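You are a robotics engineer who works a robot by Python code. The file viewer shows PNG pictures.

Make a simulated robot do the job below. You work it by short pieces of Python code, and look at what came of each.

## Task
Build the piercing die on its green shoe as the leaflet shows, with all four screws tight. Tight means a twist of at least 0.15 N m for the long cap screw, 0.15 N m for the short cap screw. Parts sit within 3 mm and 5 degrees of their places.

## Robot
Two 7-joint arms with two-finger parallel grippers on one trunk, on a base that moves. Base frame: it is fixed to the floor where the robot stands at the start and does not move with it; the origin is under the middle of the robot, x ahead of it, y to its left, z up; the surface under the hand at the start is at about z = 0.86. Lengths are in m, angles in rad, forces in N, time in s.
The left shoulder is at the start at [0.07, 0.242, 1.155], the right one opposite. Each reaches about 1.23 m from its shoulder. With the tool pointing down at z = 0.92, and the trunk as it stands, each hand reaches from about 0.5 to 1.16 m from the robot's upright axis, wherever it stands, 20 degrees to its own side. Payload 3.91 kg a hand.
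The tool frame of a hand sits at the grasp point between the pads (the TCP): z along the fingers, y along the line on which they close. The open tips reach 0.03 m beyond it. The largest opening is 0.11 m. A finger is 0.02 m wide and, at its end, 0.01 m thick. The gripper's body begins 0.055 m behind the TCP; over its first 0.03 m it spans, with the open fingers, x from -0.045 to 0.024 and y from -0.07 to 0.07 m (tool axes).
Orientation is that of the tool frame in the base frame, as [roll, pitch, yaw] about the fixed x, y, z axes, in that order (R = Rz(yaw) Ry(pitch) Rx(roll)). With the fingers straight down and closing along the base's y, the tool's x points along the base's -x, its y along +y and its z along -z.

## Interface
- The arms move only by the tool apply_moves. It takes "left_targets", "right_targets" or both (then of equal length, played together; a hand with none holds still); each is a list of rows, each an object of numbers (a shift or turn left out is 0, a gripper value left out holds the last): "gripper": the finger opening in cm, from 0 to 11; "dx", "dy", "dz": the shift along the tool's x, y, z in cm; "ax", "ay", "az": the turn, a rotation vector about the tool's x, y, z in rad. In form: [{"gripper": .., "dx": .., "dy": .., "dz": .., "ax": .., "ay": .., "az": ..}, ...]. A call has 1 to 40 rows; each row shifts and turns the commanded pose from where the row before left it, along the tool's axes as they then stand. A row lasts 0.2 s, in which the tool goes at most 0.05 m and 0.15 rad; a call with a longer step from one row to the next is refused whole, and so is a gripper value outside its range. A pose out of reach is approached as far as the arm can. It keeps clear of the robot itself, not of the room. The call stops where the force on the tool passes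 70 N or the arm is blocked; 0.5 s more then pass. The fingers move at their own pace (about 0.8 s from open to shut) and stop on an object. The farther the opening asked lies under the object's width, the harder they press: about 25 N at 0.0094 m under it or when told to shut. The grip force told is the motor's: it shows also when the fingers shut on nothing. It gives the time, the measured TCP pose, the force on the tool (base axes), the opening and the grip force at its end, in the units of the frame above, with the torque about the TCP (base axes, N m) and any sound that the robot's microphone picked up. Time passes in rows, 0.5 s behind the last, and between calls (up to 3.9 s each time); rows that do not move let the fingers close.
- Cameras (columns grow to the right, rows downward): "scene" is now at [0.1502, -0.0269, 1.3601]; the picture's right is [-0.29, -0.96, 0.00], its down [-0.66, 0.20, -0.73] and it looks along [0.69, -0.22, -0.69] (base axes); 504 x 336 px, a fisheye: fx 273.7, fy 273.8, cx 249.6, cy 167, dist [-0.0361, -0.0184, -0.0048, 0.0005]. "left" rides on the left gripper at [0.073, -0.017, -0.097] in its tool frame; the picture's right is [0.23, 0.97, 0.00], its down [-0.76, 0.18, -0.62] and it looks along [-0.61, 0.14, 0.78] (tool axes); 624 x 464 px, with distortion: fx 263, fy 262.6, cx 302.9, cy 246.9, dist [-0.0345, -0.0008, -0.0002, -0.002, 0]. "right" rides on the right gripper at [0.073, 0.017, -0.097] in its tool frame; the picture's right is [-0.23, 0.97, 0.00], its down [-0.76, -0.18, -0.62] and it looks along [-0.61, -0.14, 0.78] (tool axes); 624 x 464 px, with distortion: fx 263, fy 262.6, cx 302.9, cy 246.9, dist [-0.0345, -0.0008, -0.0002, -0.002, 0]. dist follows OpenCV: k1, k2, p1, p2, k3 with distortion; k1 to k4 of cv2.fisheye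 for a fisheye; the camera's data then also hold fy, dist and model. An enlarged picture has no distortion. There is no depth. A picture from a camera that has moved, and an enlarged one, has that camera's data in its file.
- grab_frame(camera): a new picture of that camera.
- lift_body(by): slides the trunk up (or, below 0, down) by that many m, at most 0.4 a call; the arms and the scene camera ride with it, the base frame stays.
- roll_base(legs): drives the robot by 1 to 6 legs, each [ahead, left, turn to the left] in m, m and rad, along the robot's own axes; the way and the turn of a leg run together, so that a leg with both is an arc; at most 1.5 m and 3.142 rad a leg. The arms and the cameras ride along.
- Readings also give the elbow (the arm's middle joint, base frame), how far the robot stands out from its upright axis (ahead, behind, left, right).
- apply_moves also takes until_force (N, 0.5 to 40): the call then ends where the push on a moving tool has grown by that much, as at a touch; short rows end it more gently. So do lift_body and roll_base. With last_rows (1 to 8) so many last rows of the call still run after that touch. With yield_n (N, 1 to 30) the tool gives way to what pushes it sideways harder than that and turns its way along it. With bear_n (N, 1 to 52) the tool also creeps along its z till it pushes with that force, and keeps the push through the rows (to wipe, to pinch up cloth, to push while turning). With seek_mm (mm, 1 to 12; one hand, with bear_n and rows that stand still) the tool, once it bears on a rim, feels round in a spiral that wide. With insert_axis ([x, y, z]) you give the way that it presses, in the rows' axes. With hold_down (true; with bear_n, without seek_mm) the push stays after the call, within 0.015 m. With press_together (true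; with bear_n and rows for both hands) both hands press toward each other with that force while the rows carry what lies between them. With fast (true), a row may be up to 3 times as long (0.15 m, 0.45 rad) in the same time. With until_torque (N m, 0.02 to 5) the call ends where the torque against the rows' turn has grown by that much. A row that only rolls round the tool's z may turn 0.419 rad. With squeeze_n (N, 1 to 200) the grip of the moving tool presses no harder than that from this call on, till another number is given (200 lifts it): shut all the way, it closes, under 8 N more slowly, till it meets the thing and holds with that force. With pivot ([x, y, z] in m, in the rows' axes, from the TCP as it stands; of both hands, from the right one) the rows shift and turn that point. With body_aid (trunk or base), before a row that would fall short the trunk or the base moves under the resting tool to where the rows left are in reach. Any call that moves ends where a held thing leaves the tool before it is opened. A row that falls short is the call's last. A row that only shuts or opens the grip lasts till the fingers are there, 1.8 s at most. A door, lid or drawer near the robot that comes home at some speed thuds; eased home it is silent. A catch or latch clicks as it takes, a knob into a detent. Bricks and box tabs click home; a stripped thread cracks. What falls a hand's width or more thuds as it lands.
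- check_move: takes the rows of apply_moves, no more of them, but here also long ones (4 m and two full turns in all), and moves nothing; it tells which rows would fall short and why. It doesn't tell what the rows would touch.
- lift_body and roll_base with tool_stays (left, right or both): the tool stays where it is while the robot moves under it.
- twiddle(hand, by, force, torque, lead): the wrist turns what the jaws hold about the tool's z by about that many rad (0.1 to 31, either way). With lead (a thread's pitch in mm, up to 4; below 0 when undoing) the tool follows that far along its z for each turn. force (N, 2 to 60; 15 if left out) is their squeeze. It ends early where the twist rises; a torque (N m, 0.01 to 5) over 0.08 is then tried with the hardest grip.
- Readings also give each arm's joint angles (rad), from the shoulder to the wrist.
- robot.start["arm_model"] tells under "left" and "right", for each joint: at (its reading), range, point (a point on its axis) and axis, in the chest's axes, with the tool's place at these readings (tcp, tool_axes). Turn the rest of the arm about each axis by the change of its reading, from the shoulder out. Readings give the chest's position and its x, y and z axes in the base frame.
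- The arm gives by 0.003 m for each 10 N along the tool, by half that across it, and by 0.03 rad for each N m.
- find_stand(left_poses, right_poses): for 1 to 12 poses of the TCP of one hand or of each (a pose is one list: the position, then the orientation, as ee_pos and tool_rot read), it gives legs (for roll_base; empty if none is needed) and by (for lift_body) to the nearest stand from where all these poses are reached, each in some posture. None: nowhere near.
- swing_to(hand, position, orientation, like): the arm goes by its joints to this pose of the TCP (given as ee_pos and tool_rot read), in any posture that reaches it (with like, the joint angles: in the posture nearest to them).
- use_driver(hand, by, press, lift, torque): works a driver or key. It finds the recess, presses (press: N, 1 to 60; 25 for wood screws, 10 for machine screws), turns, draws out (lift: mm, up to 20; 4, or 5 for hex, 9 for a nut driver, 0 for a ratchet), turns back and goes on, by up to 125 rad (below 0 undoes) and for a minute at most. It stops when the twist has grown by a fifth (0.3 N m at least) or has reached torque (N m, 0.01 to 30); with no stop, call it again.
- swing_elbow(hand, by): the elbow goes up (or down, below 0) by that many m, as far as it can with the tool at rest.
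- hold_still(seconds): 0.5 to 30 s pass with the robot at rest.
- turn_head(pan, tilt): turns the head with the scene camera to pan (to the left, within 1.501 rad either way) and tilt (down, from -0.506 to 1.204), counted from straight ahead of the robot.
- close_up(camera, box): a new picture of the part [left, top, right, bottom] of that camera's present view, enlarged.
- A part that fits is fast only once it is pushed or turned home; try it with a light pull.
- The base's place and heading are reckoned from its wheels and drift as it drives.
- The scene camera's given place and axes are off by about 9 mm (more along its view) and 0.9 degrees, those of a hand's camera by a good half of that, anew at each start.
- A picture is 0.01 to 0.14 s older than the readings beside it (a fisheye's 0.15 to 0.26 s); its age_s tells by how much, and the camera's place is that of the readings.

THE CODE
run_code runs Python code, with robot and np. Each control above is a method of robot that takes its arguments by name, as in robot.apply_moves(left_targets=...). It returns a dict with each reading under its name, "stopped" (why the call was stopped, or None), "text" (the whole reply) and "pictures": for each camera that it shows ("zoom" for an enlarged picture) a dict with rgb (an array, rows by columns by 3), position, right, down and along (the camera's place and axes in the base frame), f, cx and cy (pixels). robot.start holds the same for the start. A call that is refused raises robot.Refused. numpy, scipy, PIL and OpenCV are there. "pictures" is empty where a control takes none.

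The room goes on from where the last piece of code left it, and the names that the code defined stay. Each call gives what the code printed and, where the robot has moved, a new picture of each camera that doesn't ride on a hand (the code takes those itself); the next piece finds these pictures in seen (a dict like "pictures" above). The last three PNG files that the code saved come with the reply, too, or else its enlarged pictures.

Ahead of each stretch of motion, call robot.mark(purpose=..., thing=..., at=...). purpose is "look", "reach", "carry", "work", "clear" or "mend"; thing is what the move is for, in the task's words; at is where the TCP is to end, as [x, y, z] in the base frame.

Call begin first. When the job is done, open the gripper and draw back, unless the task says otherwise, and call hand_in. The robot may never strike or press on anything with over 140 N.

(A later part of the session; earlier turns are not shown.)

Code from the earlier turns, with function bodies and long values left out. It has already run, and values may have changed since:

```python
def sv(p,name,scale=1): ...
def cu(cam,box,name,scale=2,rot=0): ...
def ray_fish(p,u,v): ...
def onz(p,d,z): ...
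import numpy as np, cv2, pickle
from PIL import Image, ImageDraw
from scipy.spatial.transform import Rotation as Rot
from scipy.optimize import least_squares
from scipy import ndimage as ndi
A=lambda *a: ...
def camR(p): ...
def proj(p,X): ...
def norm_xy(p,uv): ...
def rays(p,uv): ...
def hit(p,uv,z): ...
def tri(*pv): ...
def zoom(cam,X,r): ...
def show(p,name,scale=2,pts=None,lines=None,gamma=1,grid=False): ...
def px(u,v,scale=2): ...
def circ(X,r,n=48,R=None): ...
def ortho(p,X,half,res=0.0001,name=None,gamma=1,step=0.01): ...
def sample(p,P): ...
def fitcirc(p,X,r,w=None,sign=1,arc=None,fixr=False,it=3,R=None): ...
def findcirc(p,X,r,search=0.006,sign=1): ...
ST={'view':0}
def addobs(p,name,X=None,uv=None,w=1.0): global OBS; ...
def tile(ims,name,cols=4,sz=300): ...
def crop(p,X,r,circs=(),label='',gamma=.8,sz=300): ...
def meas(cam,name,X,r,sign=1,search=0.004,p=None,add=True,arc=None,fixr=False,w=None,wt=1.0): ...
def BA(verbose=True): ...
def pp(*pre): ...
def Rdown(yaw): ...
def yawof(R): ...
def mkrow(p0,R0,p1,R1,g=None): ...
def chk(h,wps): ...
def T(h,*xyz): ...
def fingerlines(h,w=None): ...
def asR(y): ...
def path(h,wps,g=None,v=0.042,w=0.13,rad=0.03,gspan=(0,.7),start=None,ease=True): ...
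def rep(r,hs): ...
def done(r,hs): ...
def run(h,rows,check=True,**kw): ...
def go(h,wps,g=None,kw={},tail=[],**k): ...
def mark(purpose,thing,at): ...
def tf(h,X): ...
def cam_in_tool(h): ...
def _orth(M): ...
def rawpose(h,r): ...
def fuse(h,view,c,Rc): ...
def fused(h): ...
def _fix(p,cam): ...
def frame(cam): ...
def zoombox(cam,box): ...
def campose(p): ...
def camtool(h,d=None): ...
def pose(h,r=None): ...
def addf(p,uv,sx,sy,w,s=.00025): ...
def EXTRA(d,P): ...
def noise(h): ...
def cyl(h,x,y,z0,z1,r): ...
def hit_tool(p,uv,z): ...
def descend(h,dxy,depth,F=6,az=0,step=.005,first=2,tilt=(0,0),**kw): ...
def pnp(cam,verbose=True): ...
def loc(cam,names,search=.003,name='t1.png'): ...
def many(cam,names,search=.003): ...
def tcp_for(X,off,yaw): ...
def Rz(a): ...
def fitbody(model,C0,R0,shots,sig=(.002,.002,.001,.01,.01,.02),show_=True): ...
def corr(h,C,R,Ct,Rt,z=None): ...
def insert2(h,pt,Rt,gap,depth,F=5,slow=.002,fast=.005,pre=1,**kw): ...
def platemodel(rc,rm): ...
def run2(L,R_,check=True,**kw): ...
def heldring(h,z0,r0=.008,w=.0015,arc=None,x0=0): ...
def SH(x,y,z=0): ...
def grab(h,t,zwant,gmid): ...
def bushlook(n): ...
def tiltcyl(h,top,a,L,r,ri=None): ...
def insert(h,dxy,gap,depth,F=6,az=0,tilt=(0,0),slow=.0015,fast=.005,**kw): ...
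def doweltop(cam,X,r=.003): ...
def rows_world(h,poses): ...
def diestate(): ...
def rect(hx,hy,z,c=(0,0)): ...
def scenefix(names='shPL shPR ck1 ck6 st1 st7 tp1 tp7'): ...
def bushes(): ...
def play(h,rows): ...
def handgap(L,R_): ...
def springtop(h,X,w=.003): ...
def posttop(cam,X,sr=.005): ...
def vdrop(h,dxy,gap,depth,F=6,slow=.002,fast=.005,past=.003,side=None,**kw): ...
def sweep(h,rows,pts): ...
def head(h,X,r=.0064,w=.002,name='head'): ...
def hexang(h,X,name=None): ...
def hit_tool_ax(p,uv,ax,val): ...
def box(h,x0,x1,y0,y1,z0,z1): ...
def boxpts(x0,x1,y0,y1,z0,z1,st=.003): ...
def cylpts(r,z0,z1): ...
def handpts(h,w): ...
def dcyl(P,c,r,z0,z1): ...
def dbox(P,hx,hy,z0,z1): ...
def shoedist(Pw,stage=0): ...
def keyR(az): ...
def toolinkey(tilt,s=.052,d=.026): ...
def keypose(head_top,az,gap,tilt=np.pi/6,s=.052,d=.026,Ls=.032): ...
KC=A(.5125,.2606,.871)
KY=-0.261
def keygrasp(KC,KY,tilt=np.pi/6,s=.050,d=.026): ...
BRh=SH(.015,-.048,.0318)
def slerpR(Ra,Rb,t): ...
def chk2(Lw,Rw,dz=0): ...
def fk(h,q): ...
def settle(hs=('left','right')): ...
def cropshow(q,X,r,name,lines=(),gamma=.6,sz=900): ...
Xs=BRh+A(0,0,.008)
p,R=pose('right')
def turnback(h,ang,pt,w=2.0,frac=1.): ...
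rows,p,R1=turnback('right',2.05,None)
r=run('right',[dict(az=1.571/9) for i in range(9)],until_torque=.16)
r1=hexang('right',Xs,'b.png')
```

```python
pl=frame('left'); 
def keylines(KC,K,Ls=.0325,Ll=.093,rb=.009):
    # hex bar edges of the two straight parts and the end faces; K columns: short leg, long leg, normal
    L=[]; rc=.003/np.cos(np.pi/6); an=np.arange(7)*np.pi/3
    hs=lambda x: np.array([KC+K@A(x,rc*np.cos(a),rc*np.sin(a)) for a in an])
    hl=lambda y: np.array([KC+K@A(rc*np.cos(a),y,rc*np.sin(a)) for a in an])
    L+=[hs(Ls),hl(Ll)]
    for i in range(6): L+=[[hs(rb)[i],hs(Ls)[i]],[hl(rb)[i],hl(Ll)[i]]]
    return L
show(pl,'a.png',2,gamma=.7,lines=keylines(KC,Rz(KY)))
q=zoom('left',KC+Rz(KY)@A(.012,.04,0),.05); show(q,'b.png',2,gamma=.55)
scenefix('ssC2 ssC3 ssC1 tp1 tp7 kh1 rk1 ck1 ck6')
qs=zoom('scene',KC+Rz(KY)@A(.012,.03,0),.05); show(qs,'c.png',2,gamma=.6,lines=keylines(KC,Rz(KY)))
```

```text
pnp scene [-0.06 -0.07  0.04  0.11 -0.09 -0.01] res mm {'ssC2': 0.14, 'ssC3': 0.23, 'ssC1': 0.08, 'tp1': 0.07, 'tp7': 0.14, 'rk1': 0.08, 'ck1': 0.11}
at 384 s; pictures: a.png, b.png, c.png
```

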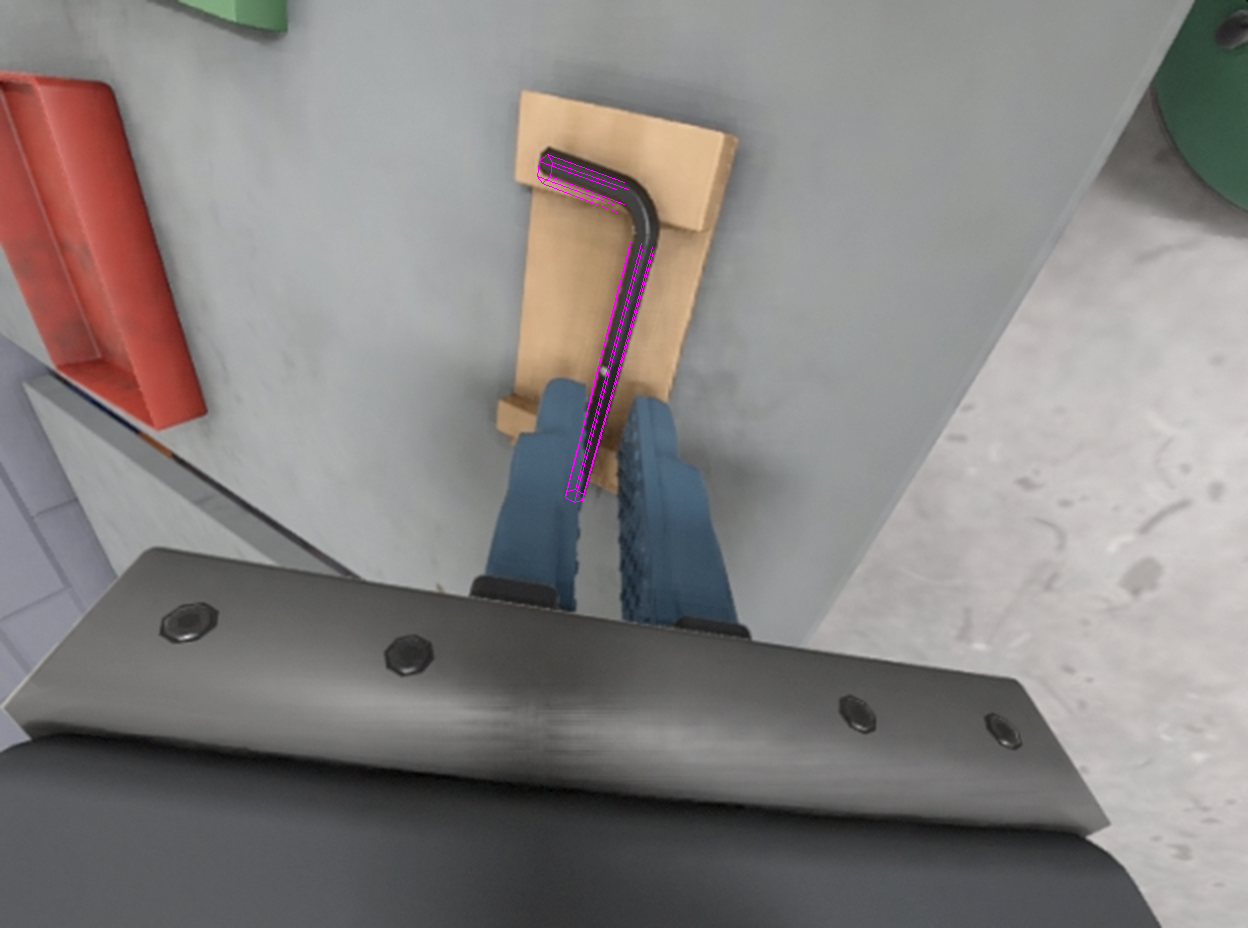

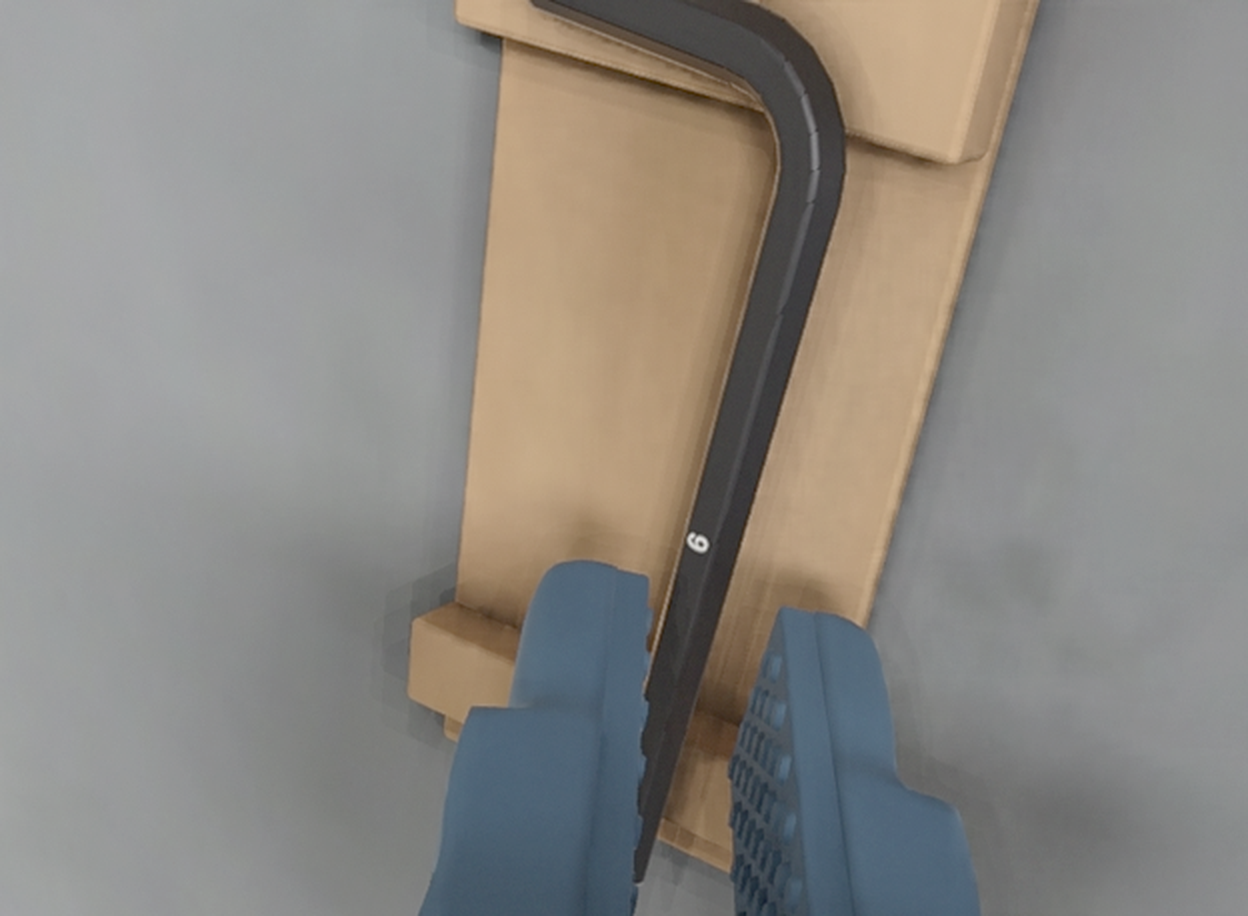

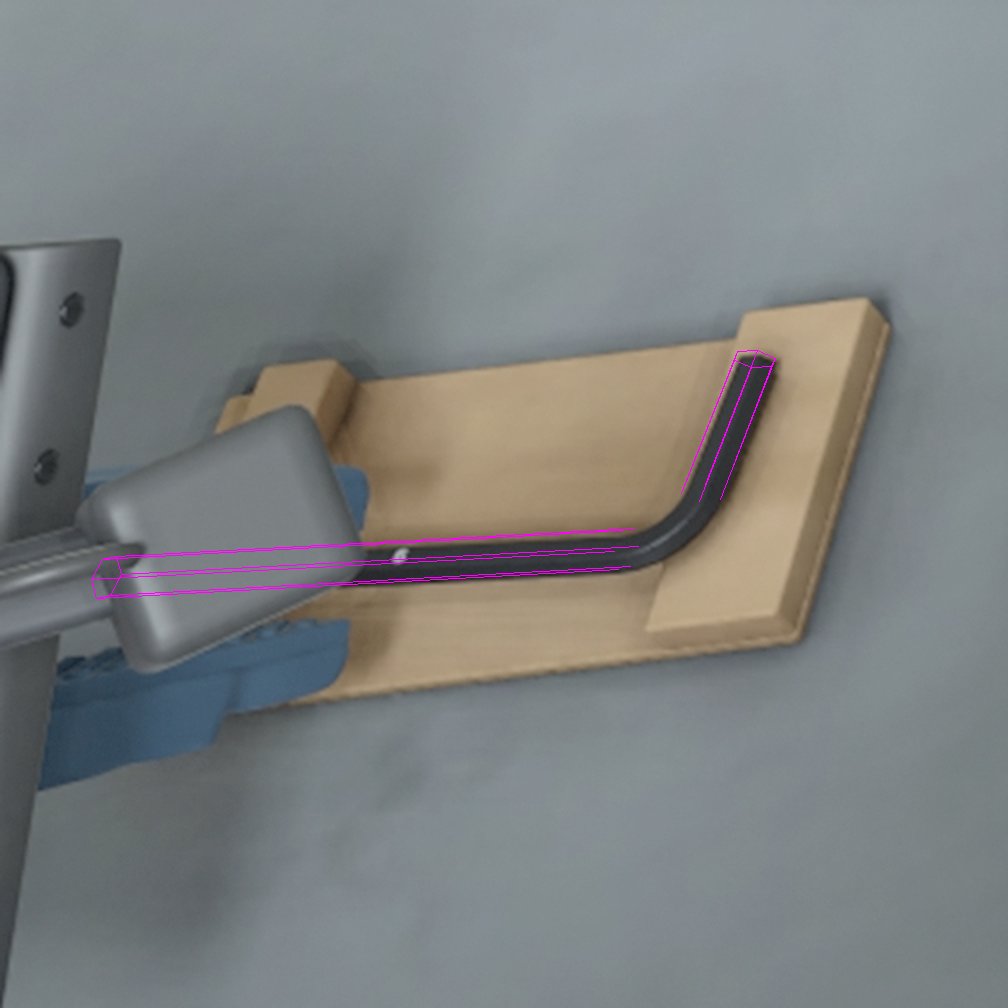

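```python
src='''
KP=dict(Ls=.032,Ll=.093,rb=.009,af=.006)
def keyrings(P=None):
    P=P or KP; rc=P['af']/2/np.cos(np.pi/6); an=np.arange(6)*np.pi/3; rb=P['rb']; rings=[]
    def ring(c,u): return np.array([c+u*rc*np.cos(a)+A(0,0,rc*np.sin(a)) for a in an])
    for x in np.linspace(P['Ls'],rb,9): rings.append(ring(A(x,0,0),A(0,1.,0)))
    for t in np.linspace(0,np.pi/2,7)[1:-1]:
        u=A(np.sin(t),np.cos(t),0); rings.append(ring(A(rb,rb,0)-rb*u,u))
    for y in np.linspace(rb,P['Ll'],22): rings.append(ring(A(0,y,0),A(1.,0,0)))
    return np.array(rings)
def keysamples(P=None):
    G=keyrings(P); a=[];b=[];tag=[]
    for i in range(len(G)-1):
        for j in range(6): a.append(G[i,j]); b.append(G[i+1,j]); tag.append(0 if i<8 else (1 if i<14 else 2))
    for i,tg in ((0,3),(-1,4)):
        for j in range(6):
            for t in (0,.5):
                d=G[i,(j+1)%6]-G[i,j]; a.append(G[i,j]+d*t); b.append(G[i,j]+d*(t+.5)); tag.append(tg)
    return np.array(a),np.array(b),np.array(tag),G
def fitkey(pics,C,K,free=(),sig=(.003,.003,.003,.1,.1,.1),search=(.002,.0012,.0006,.0004),occ=None,name='a.png',dark=95,tags=(0,1,2,3),piv=A(0,0,0)):
    P=dict(KP); C=np.array(C,float); K=np.array(K); C00,K00=C.copy(),K.copy(); x=np.zeros(6+len(free))
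    def cur(x):
        Q=dict(KP)
        for i,k in enumerate(free): Q[k]=KP[k]+x[6+i]
        R=K00@Rot.from_rotvec(x[3:6]).as_matrix(); return C00+K00@x[:3]+K00@piv-R@piv,R,Q
    for sr in search:
        C,K,P=cur(x); a,b,tag,G=keysamples(P); obs=[]
        for p in pics:
            H,W=p['rgb'].shape[:2]; S=3; m=np.zeros((H*S,W*S),np.uint8); U=proj(p,C+G.reshape(-1,3)@K.T).reshape(len(G),6,2)
            for i in range(len(G)-1): cv2.fillConvexPoly(m,cv2.convexHull(np.round(((np.vstack([U[i],U[i+1]])+.5)*S-.5)*16).astype(np.int32)),1,shift=4)
            om=np.zeros((H,W),np.uint8)
            for hull in (occ(p) if occ else []): cv2.fillConvexPoly(om,cv2.convexHull(np.round(proj(p,hull)).astype(np.int32)),1)
            ua,ub=proj(p,C+a@K.T),proj(p,C+b@K.T); um=(ua+ub)/2; t=ub-ua; n=np.c_[-t[:,1],t[:,0]]/(np.linalg.norm(t,axis=1)[:,None]+1e-9)
            look=lambda uv: ndi.map_coordinates(m,[(uv[:,1]+.5)*S-.5,(uv[:,0]+.5)*S-.5],order=0,cval=0)
            i1,i2=look(um+n*.8),look(um-n*.8); n[i1>0]*=-1; ok=(i1!=i2)&np.isin(tag,tags)
            ok&=ndi.map_coordinates(om,[um[:,1],um[:,0]],order=0,cval=1)==0
            c,_=campose(p); pm=p['f']/np.linalg.norm(C+K@A(.01,.02,0)-c); g=np.asarray(p['rgb']).astype(float).mean(2); g=ndi.gaussian_filter(g,.7)
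            idx=[];E=[]
            for i in np.where(ok)[0]:
                s=np.arange(-sr*pm-1.5,sr*pm+1.5,.25); uv=um[i]+s[:,None]*n[i]
                v=ndi.map_coordinates(g,[uv[:,1],uv[:,0]],order=1,cval=np.nan)
                if np.isnan(v).any(): continue
                dv=np.gradient(ndi.gaussian_filter1d(v,2)); k=dv[1:-1].argmax()+1
                if dv[k]<.6 or k<2 or k>len(s)-3 or v[max(0,k-10)]>dark: continue
                dk=.5*(dv[k-1]-dv[k+1])/(dv[k-1]-2*dv[k]+dv[k+1]-1e-9); idx.append(i); E.append(um[i]+(s[k]+dk*.25)*n[i])
            if idx: obs.append((p,np.array(idx),np.array(E),n[idx],pm))
        def res(x,full=False):
            C,K,P=cur(x); a,b,_,_=keysamples(P); M=C+((a+b)/2)@K.T
            r=[((proj(p,M[i])-E)*n).sum(1)/pm/(.00015 if p['cam']=='scene' else .00007) for p,i,E,n,pm in obs]
            return r if full else np.r_[np.concatenate(r),x[:6]/np.array(sig),x[6:]/.002]
        o=least_squares(res,x,x_scale=1e-3,loss='cauchy',f_scale=1.5); x=o.x
    C,K,P=cur(x); sd=np.sqrt(np.diag(np.linalg.pinv(o.jac.T@o.jac)))
    print('key fit d',(x*1000).round(2),'sd',(sd*1000).round(2),'n',[len(r) for r in res(x,True)],'med',[round(float(np.median(abs(r))),2) for r in res(x,True)])
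    ims=[]
    for p,i,E,n,pm in obs:
        im=show(p,None,700/p['rgb'].shape[0],gamma=.6,lines=keylines(C,K,P['Ls'],P['Ll'],P['rb'])); d=ImageDraw.Draw(im); sc=700/p['rgb'].shape[0]
        for u,v in (E+.5)*sc-.5: d.ellipse([u-1.5,v-1.5,u+1.5,v+1.5],fill=(0,255,0))
        ims.append(im)
    if name:
        Tt=Image.new('RGB',(sum(i.width for i in ims),700)); u=0
        for i in ims: Tt.paste(i,(u,0)); u+=i.width
        Tt.save(name)
    return C,K,P
def handocc(h):
    def f(p):
        w=ST['last'][h+'_gripper_width']; s=-1 if h=='left' else 1; t,R=pose(h); out=[]
        B=[(-.012,.012,a*(w/2-.001),a*(w/2+.013),0,.032) for a in (1,-1)]+[(-.013,.013,a*(w/2-.001),a*(w/2+.02),-.055,.003) for a in (1,-1)]
        if p['cam']=='scene': B+=[(-.026,.026,-.058,.058,-.11,-.053),(.058,.104,s*.017-.02,s*.017+.02,-.128,-.083)]
        for x0,x1,y0,y1,z0,z1 in B: out.append(np.array([t+R@A(x,y,z) for x in(x0,x1) for y in(y0,y1) for z in(z0,z1)]))
        return out
    return f
'''
open('/workdir/lib9.py','w').write(src); exec(src)
ql=zoom('left',KC+Rz(KY)@A(.014,.02,0),.04)
C1,K1,P1=fitkey([ql,qs],KC,Rz(KY),free=('Ls','rb','af'),sig=(.003,.003,.003,.01,.01,.05),search=(.003,.002,.001,.0006),occ=handocc('left'))
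print(C1,Rot.from_matrix(K1).as_rotvec(),P1)
for n,us,ul in (('BLc',(744,314),(515,180)),('BRc',(867,299),(522,92)),('FLc',(646,629),(702,230)),('FRc',(781,614),(727,134)),('base',(804,636),(738,139)),('six',(400,556),(604,371))):
    print(n,tri((qs,px(*us)),(pl,px(*ul))))
```

```text
key fit d [-1.15 -1.9   0.61  4.68  0.48 -3.24  1.23  0.8  -0.23] sd [0.11 0.06 0.24 5.88 7.76 2.25 0.13 0.13 0.02] n [57, 63] med [0.43, 3.26]
[0.5109 0.2591 0.8716] [ 0.0047 -0.0001 -0.2642] {'Ls': np.float64(0.03323066491688888), 'Ll': 0.093, 'rb': np.float64(0.009804388208834877), 'af': np.float64(0.0057687495622441255)}
BLc (array([0.5535, 0.2548, 0.8712]), [0.19, 0.19])
BRc (array([0.5505, 0.235 , 0.8702]), [0.15, 0.15])
FLc (array([0.499 , 0.2645, 0.8714]), [0.11, 0.11])
FRc (array([0.4962, 0.2449, 0.8687]), [0.19, 0.19])
base (array([0.4967, 0.2451, 0.8587]), [0.24, 0.24])
six (array([0.5216, 0.3015, 0.8774]), [0.27, 0.27])
at 384 s; pictures: a.png
```

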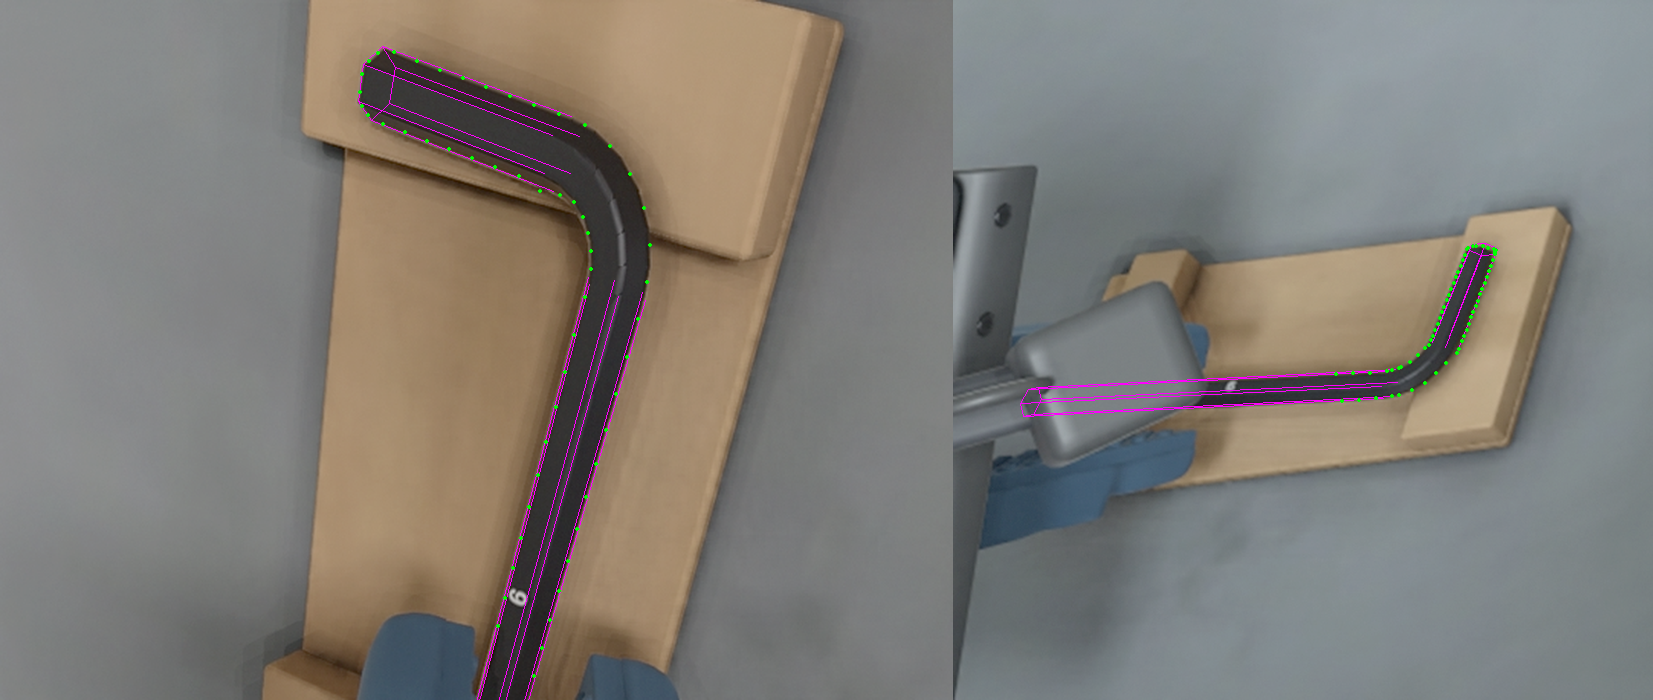

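```python
KP.update(Ls=.033,rb=.0095,af=.0058)
KC=A(.5109,.2591,.8718); KY=-.2642; KHOME=(KC.copy(),KY)
pg,Rg=keygrasp(KC,KY,s=.052,d=.0252); pg=pg-Rg[:,1]*.0007
p,R=pose('left'); print(tf('left',pg)*1000, Rot.from_matrix(R.T@Rg).as_rotvec())
poses=[(pg-Rg[:,2]*b,Rg) for b in (.017,.0125,.009,.006,.004,.0025,.001,0)]
rows=[];pa,Ra=p,R
for q_,R_ in poses: rows.append(mkrow(pa,Ra,q_,R_)); pa,Ra=q_,R_
mark('reach','hex key',pg)
r=run('left',rows,until_force=3)
ql=zoom('left',KC+Rz(KY)@A(.012,.025,0),.04)
C1,K1,P1=fitkey([ql],KC,Rz(KY),sig=(.002,.002,.0007,.005,.005,.03),search=(.002,.001,.0006),occ=handocc('left'))
print(C1,'grip point in tool',tf('left',C1+K1@A(0,.052,0))*1000)
show(zoom('left',T('left',0,0,.026),.02),'b.png',1.5,gamma=.7)
```

```text
[ 0.3212 -0.0573 22.5936] [ 0.0001 -0.0041  0.0036]
L p=[0.511  0.3137 0.8974] yaw=1.3086 lean=(0.4836,-0.1271) F=[1.3, 0.7, 1.9] M=[-0.02, -0.03, 0.0] w=0.0115 gf=0.1 q=[ 0.92  1.36 -1.5   2.46 -2.58  1.03 -0.49]
  t=386.0 stopped=stopped in row 8 (left hand): the force on the tool changed by as much as was asked; the commanded pose now lies on the row's line, as far along as the tool got {"left joints allow a turn about the tool's z of": [2.618, -3.665], 'stopped in row 8 (left hand)': "the force on the tool changed by as much as was asked; the commanded pose now lies on the row's line, as far along as the tool got"}
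key fit d [ -0.62  -0.22   0.06 -11.1  -12.34  -5.31] sd [0.18 0.08 0.43 5.4  7.14 2.09] n [58] med [0.73]
[0.5102 0.259  0.8719] grip point in tool [ 0.5185  0.815  29.2245]
at 386 s; pictures: scene, a.png, b.png
```

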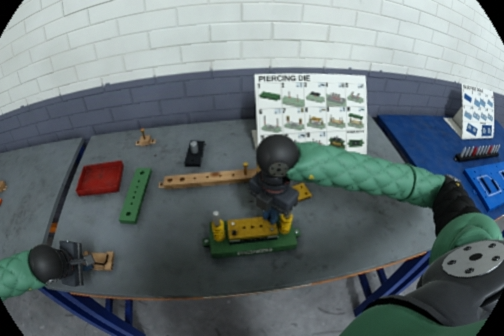

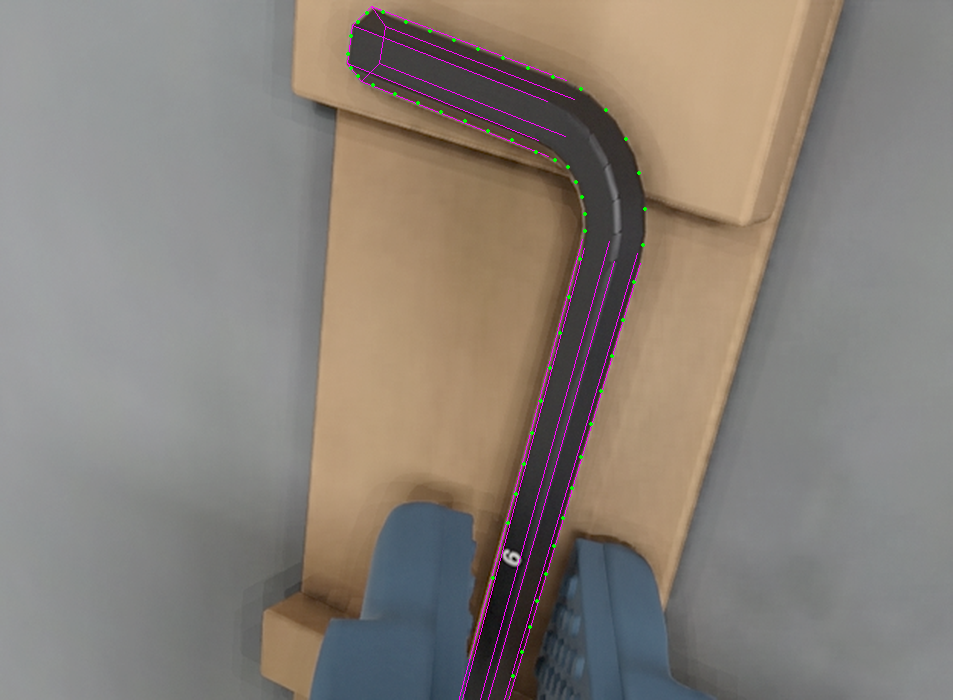

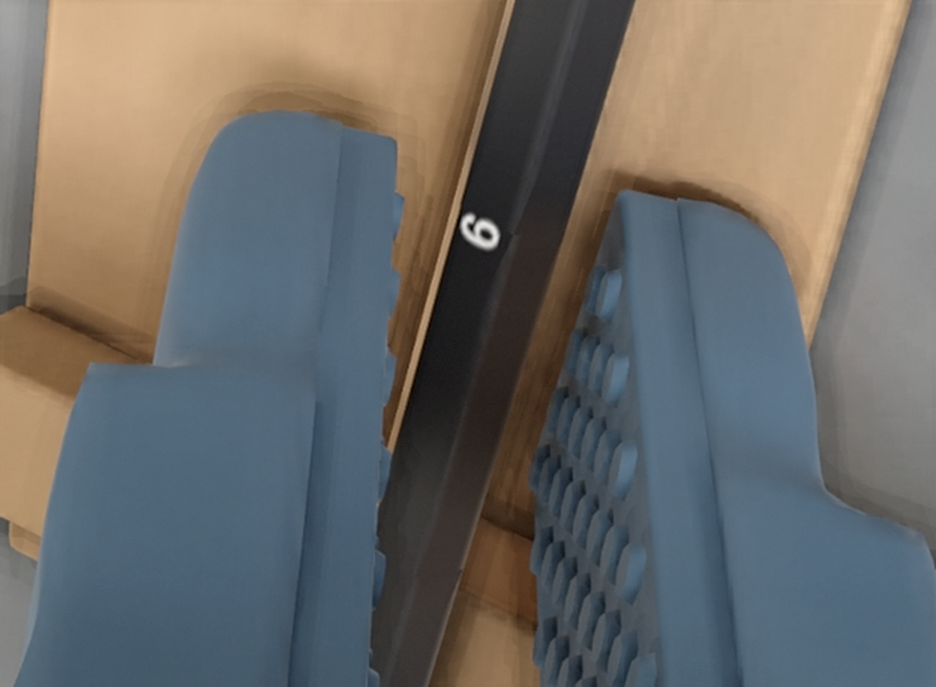

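```python
q1=zoom('left',KC+Rz(KY)@A(.012,.005,0),.04); show(q1,'a.png',2,gamma=.8)
q2=zoom('left',KC+Rz(KY)@A(.012,.06,0),.035); show(q2,'b.png',2,gamma=.8,lines=fingerlines('left'))
scenefix('ssC2 ssC3 ssC1 tp1 tp7 kh1 rk1 ck1 ck6')
q3=zoom('scene',KC+Rz(KY)@A(.012,.03,0),.05); show(q3,'c.png',2,gamma=.7,lines=fingerlines('left'))
```

```text
pnp scene [-0.01 -0.08  0.01  0.13 -0.01  0.01] res mm {'ssC2': 0.08, 'ssC3': 0.13, 'ssC1': 0.02, 'tp1': 0.01, 'tp7': 0.02, 'rk1': 0.06, 'ck1': 0.07}
at 386 s; pictures: a.png, b.png, c.png
```

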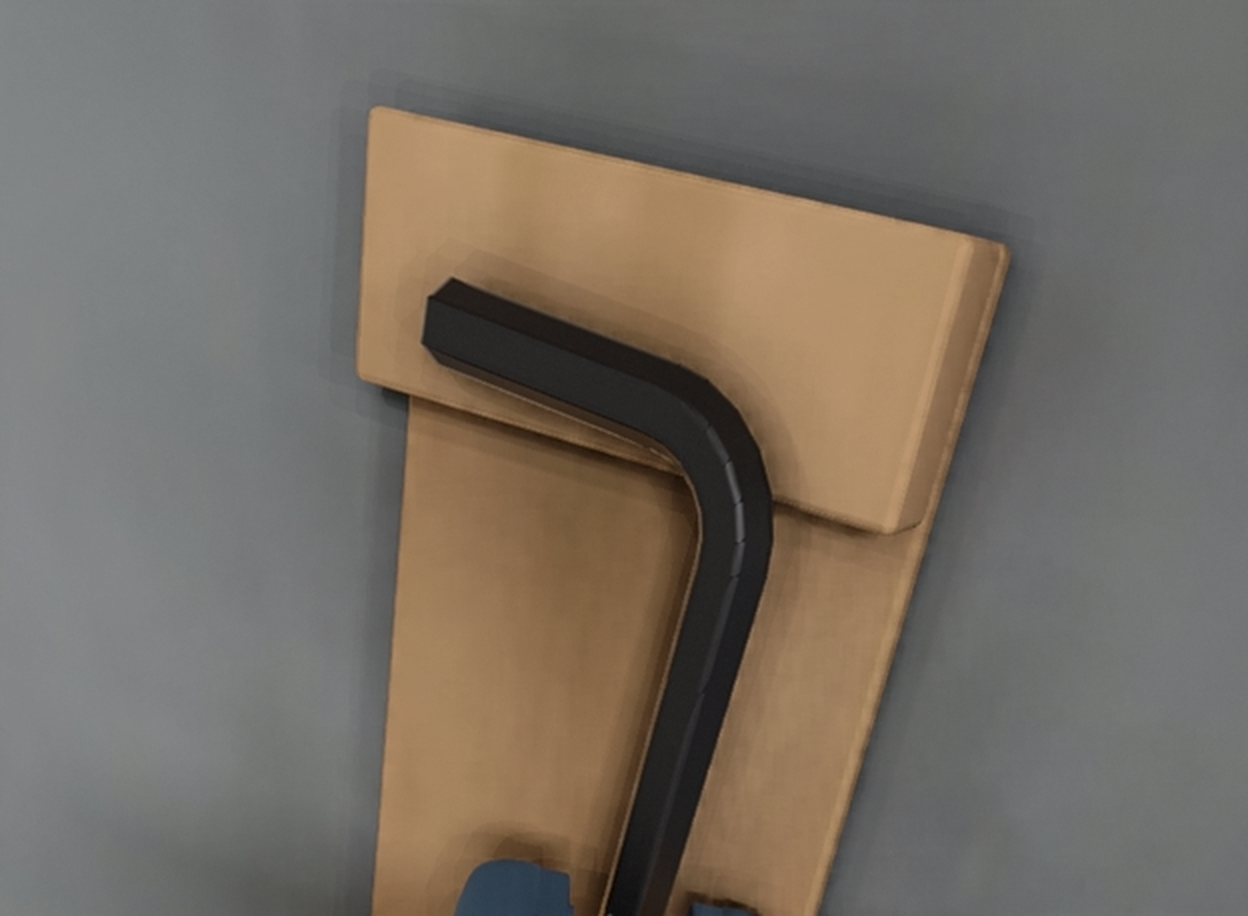

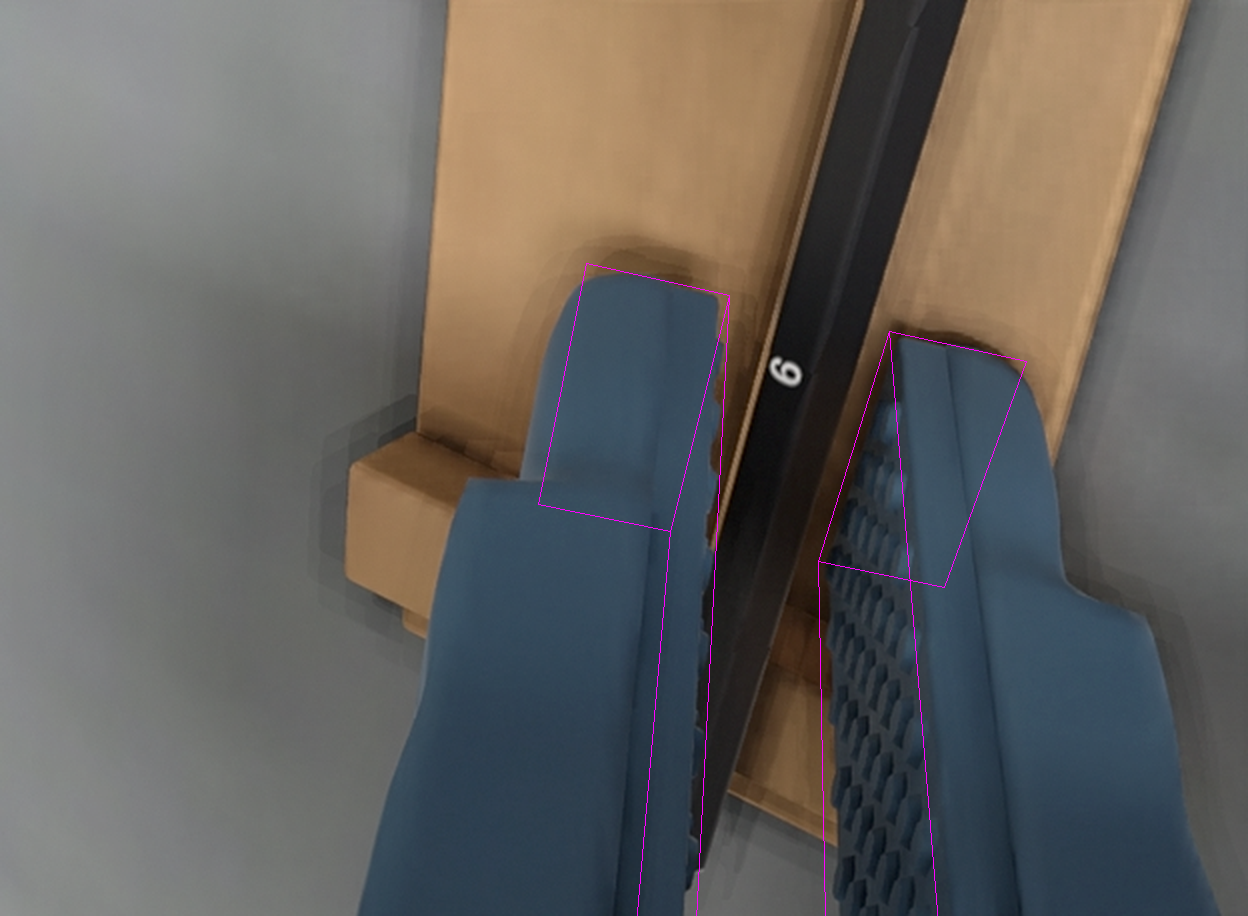

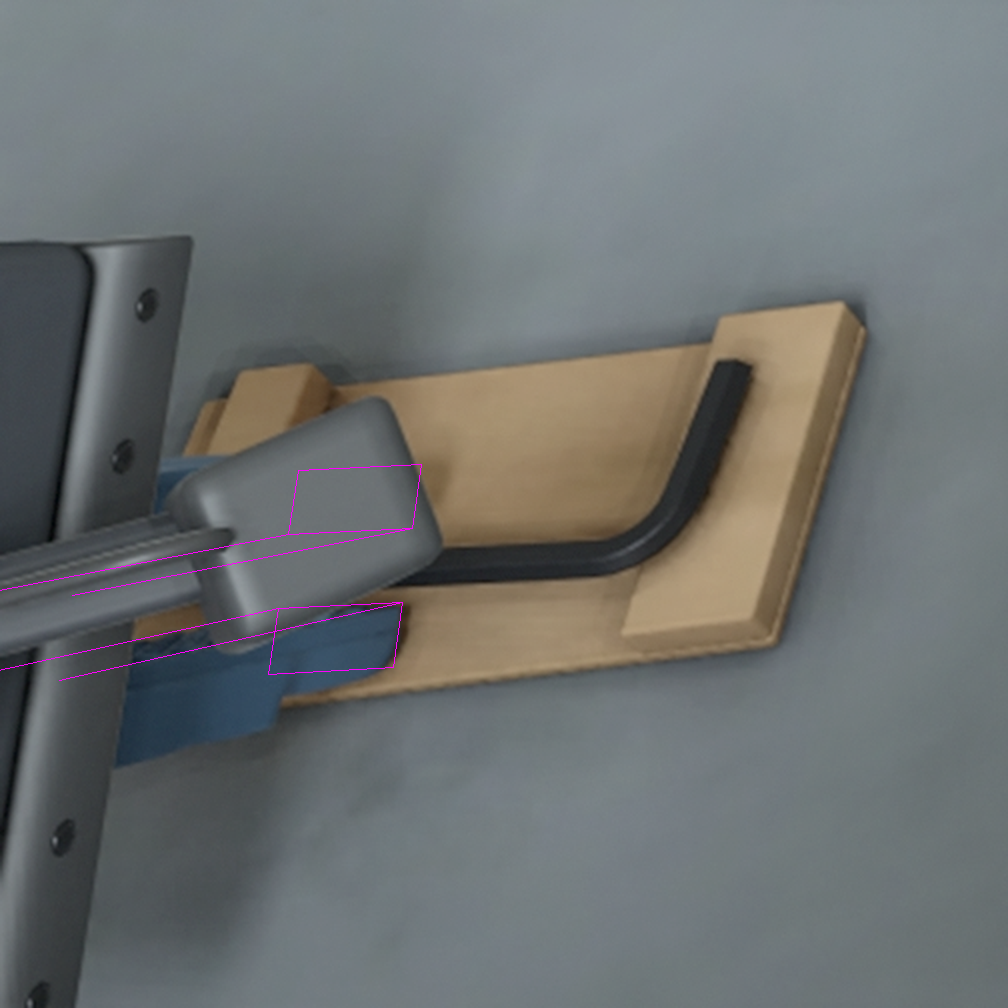

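```python
def vheight(q,top,bot,zb):
    B=hit(q,px(*bot),zb); c,d=rays(q,px(*top)); d=d[0]; t=((B-c)[:2]@d[:2])/(d[:2]@d[:2]); X=c+t*d; return (X-B)*1000
print('left rail, left cam',vheight(q2,(349,467),(417,433),.863))
print('right rail, left cam',vheight(q1,(897,534),(922,521),.863))
print('scene',vheight(q3,(757,618),(774,638),.863),vheight(q3,(842,302),(861,327),.863))
for z in (.870,.872,.874):
    a=hit(q1,px(371,106),z); b=hit(q1,px(970,235),z); c_=hit(q1,px(357,377),z); print(z,np.linalg.norm(a-b)*1000,np.linalg.norm(a-c_)*1000, (a-hit(q3,px(842,302),z))*1000,(b-hit(q3,px(757,618),z))*1000)
p,R=pose('left'); print(p,T('left',0,.0158,.03))
```

```text
left rail, left cam [ 0.1225 -0.188   8.8691]
right rail, left cam [-0.1365  0.406   6.8468]
scene [ 0.1517 -0.2046  7.5656] [ 0.102  -0.164   9.0974]
0.87 55.54770930855326 20.77700623259209 [-0.3524 -0.6791  0.    ] [0.0235 0.518  0.    ]
0.872 54.59873660980836 20.422053491573337 [-0.5799  0.4385  0.    ] [0.5553 1.4886 0.    ]
0.874 53.64976391106349 20.06710075055467 [-0.8074  1.5562  0.    ] [1.0871 2.4593 0.    ]
[0.5108 0.3132 0.897 ] [0.5121 0.313  0.8631]
at 386 s; pictures: none, as the robot has not moved
```

```python
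mark('reach','hex key',pose('left')[0])
r=run2([dict(dz=.07),dict(dz=0),dict(gripper=0.)],[dict(gripper=2.0),dict(dz=0),dict(gripper=2.0)])
ql=zoom('left',KC+Rz(KY)@A(.012,.025,0),.04)
KC=A(.5108,.259,.874)
C1,K1,P1=fitkey([ql],KC,Rz(KY),sig=(.002,.002,.001,.01,.03,.03),search=(.002,.001,.0006),occ=handocc('left'))
print(C1,'grip point in tool',tf('left',C1+K1@A(0,.052,0))*1000)
show(zoom('left',T('left',0,0,.026),.02),'b.png',1.5,gamma=.7)
PICK=pose('left')
```

```text
L p=[0.5123 0.314  0.8968] yaw=1.3076 lean=(0.4826,-0.1274) F=[0.4, 0.6, 0.2] M=[-0.04, 0.0, -0.01] w=0.0057 gf=25.2 q=[ 0.92  1.36 -1.5   2.45 -2.58  1.03 -0.49]
R p=[ 0.5054 -0.2075  0.9514] yaw=2.1286 lean=(-0.0075,0.0071) F=[-0.2, 1.3, -0.5] M=[0.0, 0.01, 0.02] w=0.0196 gf=0.0 q=[ 0.7   0.94 -0.96  2.39 -2.    1.8   2.26]
  t=387.2 stopped=None {'left_mean force': [-0.75, -0.05, 1.53], 'right_mean force': [-0.18, -0.32, 0.4], "left joints allow a turn about the tool's z of": [2.618, -3.665], "right joints allow a turn about the tool's z of": [0.873, -5.411]}
key fit d [  0.67   0.96  -2.88 -15.6  -18.48  -5.61] sd [0.22 0.1  0.54 5.73 8.91 2.47] n [49] med [0.59]
[0.5117 0.2598 0.8711] grip point in tool [ 0.5781  0.9798 29.6502]
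at 387 s; pictures: scene, a.png, b.png
```

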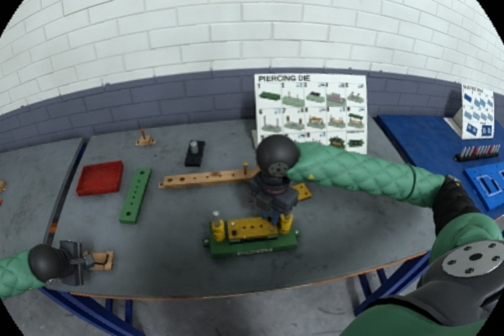

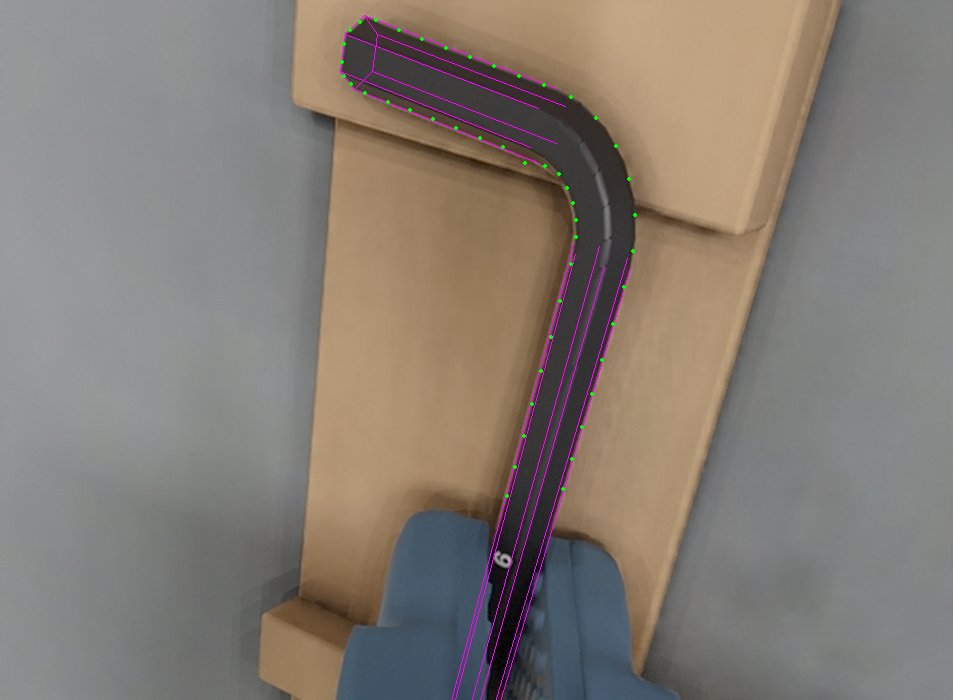

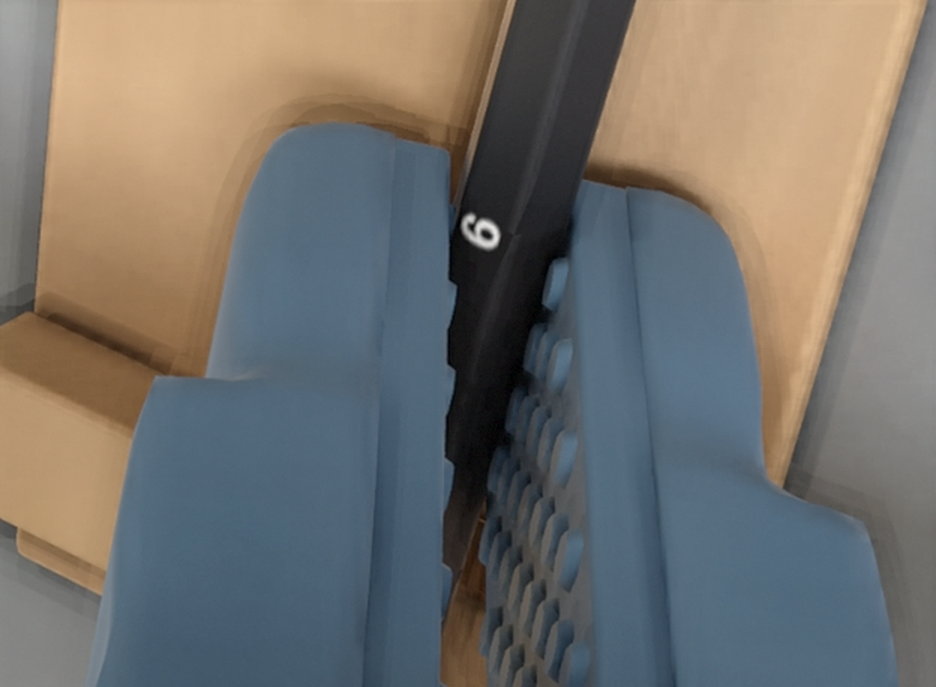

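```python
def setKT(C,K):
    global KT
    p,R=pose('left'); KT=(R.T@(C-p),R.T@K)
def keyworld():
    p,R=pose('left'); return p+R@KT[0],R@KT[1]
def tool_for_key(tip,az):
    K=keyR(az); C=tip-K@A(KP['Ls'],0,0); R=K@KT[1].T; return C-R@KT[0],R
t_,R_=toolinkey(np.pi/6,.052,.0255); KT=(-R_.T@t_,R_.T); KP['Ls']=.0325
HBR=BRh+A(0,0,.008); azB=np.radians(120.)
ph,Rh=tool_for_key(HBR+A(0,0,.012),azB)
pL,RL=pose('left'); pR,RR=pose('right')
Lrows=path('left',[(pL+A(0.004,0,.03),None),(A(.545,.16,1.03),slerpR(RL,Rh,.45)),(ph+A(.012,0.005,.085),Rh),(ph,Rh)],rad=[.02,.08,.045])
Rrows=path('right',[(pR+A(0,0,.035),None),(pR+A(.015,0,.095),None),(A(.60,-.36,1.05),-2.9)],rad=[.01,.035])
print(len(Lrows),len(Rrows),np.round(handgap(Lrows,Rrows),3))
def keypts(): return KT[0]+keyrings().reshape(-1,3)@KT[1].T
HL=np.vstack(list(handpts('left',.006).values())); 
print([(round(shoedist(p_+HL@R_.T)[0]*1e3),round(shoedist(p_+keypts()@R_.T)[0]*1e3)) for p_,R_ in play('left',Lrows)])
HR=np.vstack(list(handpts('right',.02).values()))
print([round(shoedist(p_+HR@R_.T)[0]*1e3) for p_,R_ in play('right',Rrows)])
n=max(len(Lrows),len(Rrows)); pad=lambda r:r+[dict(dz=0)]*(n-len(r))
print(robot.check_move(left_targets=pad(Lrows),right_targets=pad(Rrows))['text'][:400])
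```

```text
18 14 [0.346 0.345 0.324 0.306 0.289 0.277 0.266 0.257 0.241 0.221 0.201 0.18  0.16  0.137 0.107 0.083 0.075 0.083 0.087]
[(5, 12), (27, 34), (48, 54), (65, 68), (82, 82), (99, 97), (115, 109), (126, 120), (137, 130), (144, 107), (106, 70), (70, 36), (40, 21), (36, 44), (51, 58), (62, 55), (39, 36), (25, 25), (17, 16)]
[-2, 4, 16, 28, 31, 37, 49, 63, 76, 86, 97, 110, 124, 134, 139]
every row is in reach
at 387 s; pictures: scene
```

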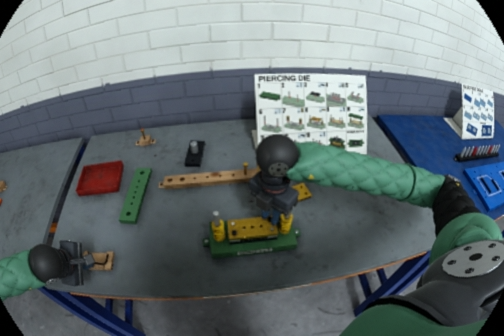

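```python
Lrows=path('left',[(pL+A(0.004,0,.03),None),(A(.545,.16,1.05),slerpR(RL,Rh,.45)),(ph+A(.012,0.005,.095),Rh),(ph,Rh)],rad=[.02,.08,.045],v=.036)
print([(round(shoedist(p_+HL@R_.T)[0]*1e3),round(shoedist(p_+keypts()@R_.T)[0]*1e3)) for p_,R_ in play('left',Lrows)], min(handgap(Lrows,Rrows)))
mark('carry','hex key',ph)
r=run2(Lrows+[dict(dz=0)],Rrows)
show(frame('left'),'a.png',2,gamma=.7,lines=keylines(*keyworld(),KP['Ls']))
show(zoom('scene',HBR+A(0,0,.02),.06),'b.png',2,gamma=.7,lines=keylines(*keyworld(),KP['Ls']))
show(frame('right'),'c.png',2,gamma=.7)
```

```text
[(5, 12), (24, 31), (48, 54), (68, 71), (87, 88), (108, 106), (127, 122), (141, 135), (152, 145), (161, 125), (131, 94), (100, 64), (72, 40), (51, 33), (48, 48), (55, 64), (69, 71), (55, 42), (36, 34), (23, 24), (17, 16)] 0.073
L p=[ 0.4958 -0.1546  0.9862] yaw=2.0976 lean=(-0.7478,-0.4361) F=[0.9, 0.2, -0.2] M=[0.04, 0.0, 0.0] w=0.0057 gf=25.1 q=[ 1.02  0.39 -1.35  1.89 -1.08  1.34  0.3 ]
R p=[ 0.5989 -0.3614  1.0496] yaw=-2.8986 lean=(0.0001,0.0037) F=[-0.3, 0.0, 0.7] M=[0.0, 0.0, 0.0] w=0.0196 gf=0.1 q=[ 1.03  1.21 -1.05  2.22 -1.72  1.68  0.7 ]
  t=392.6 stopped=None {"left joints allow a turn about the tool's z of": [3.491, -3.84], "right joints allow a turn about the tool's z of": [2.269, -3.665]}
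at 393 s; pictures: scene, a.png, b.png, c.png
```

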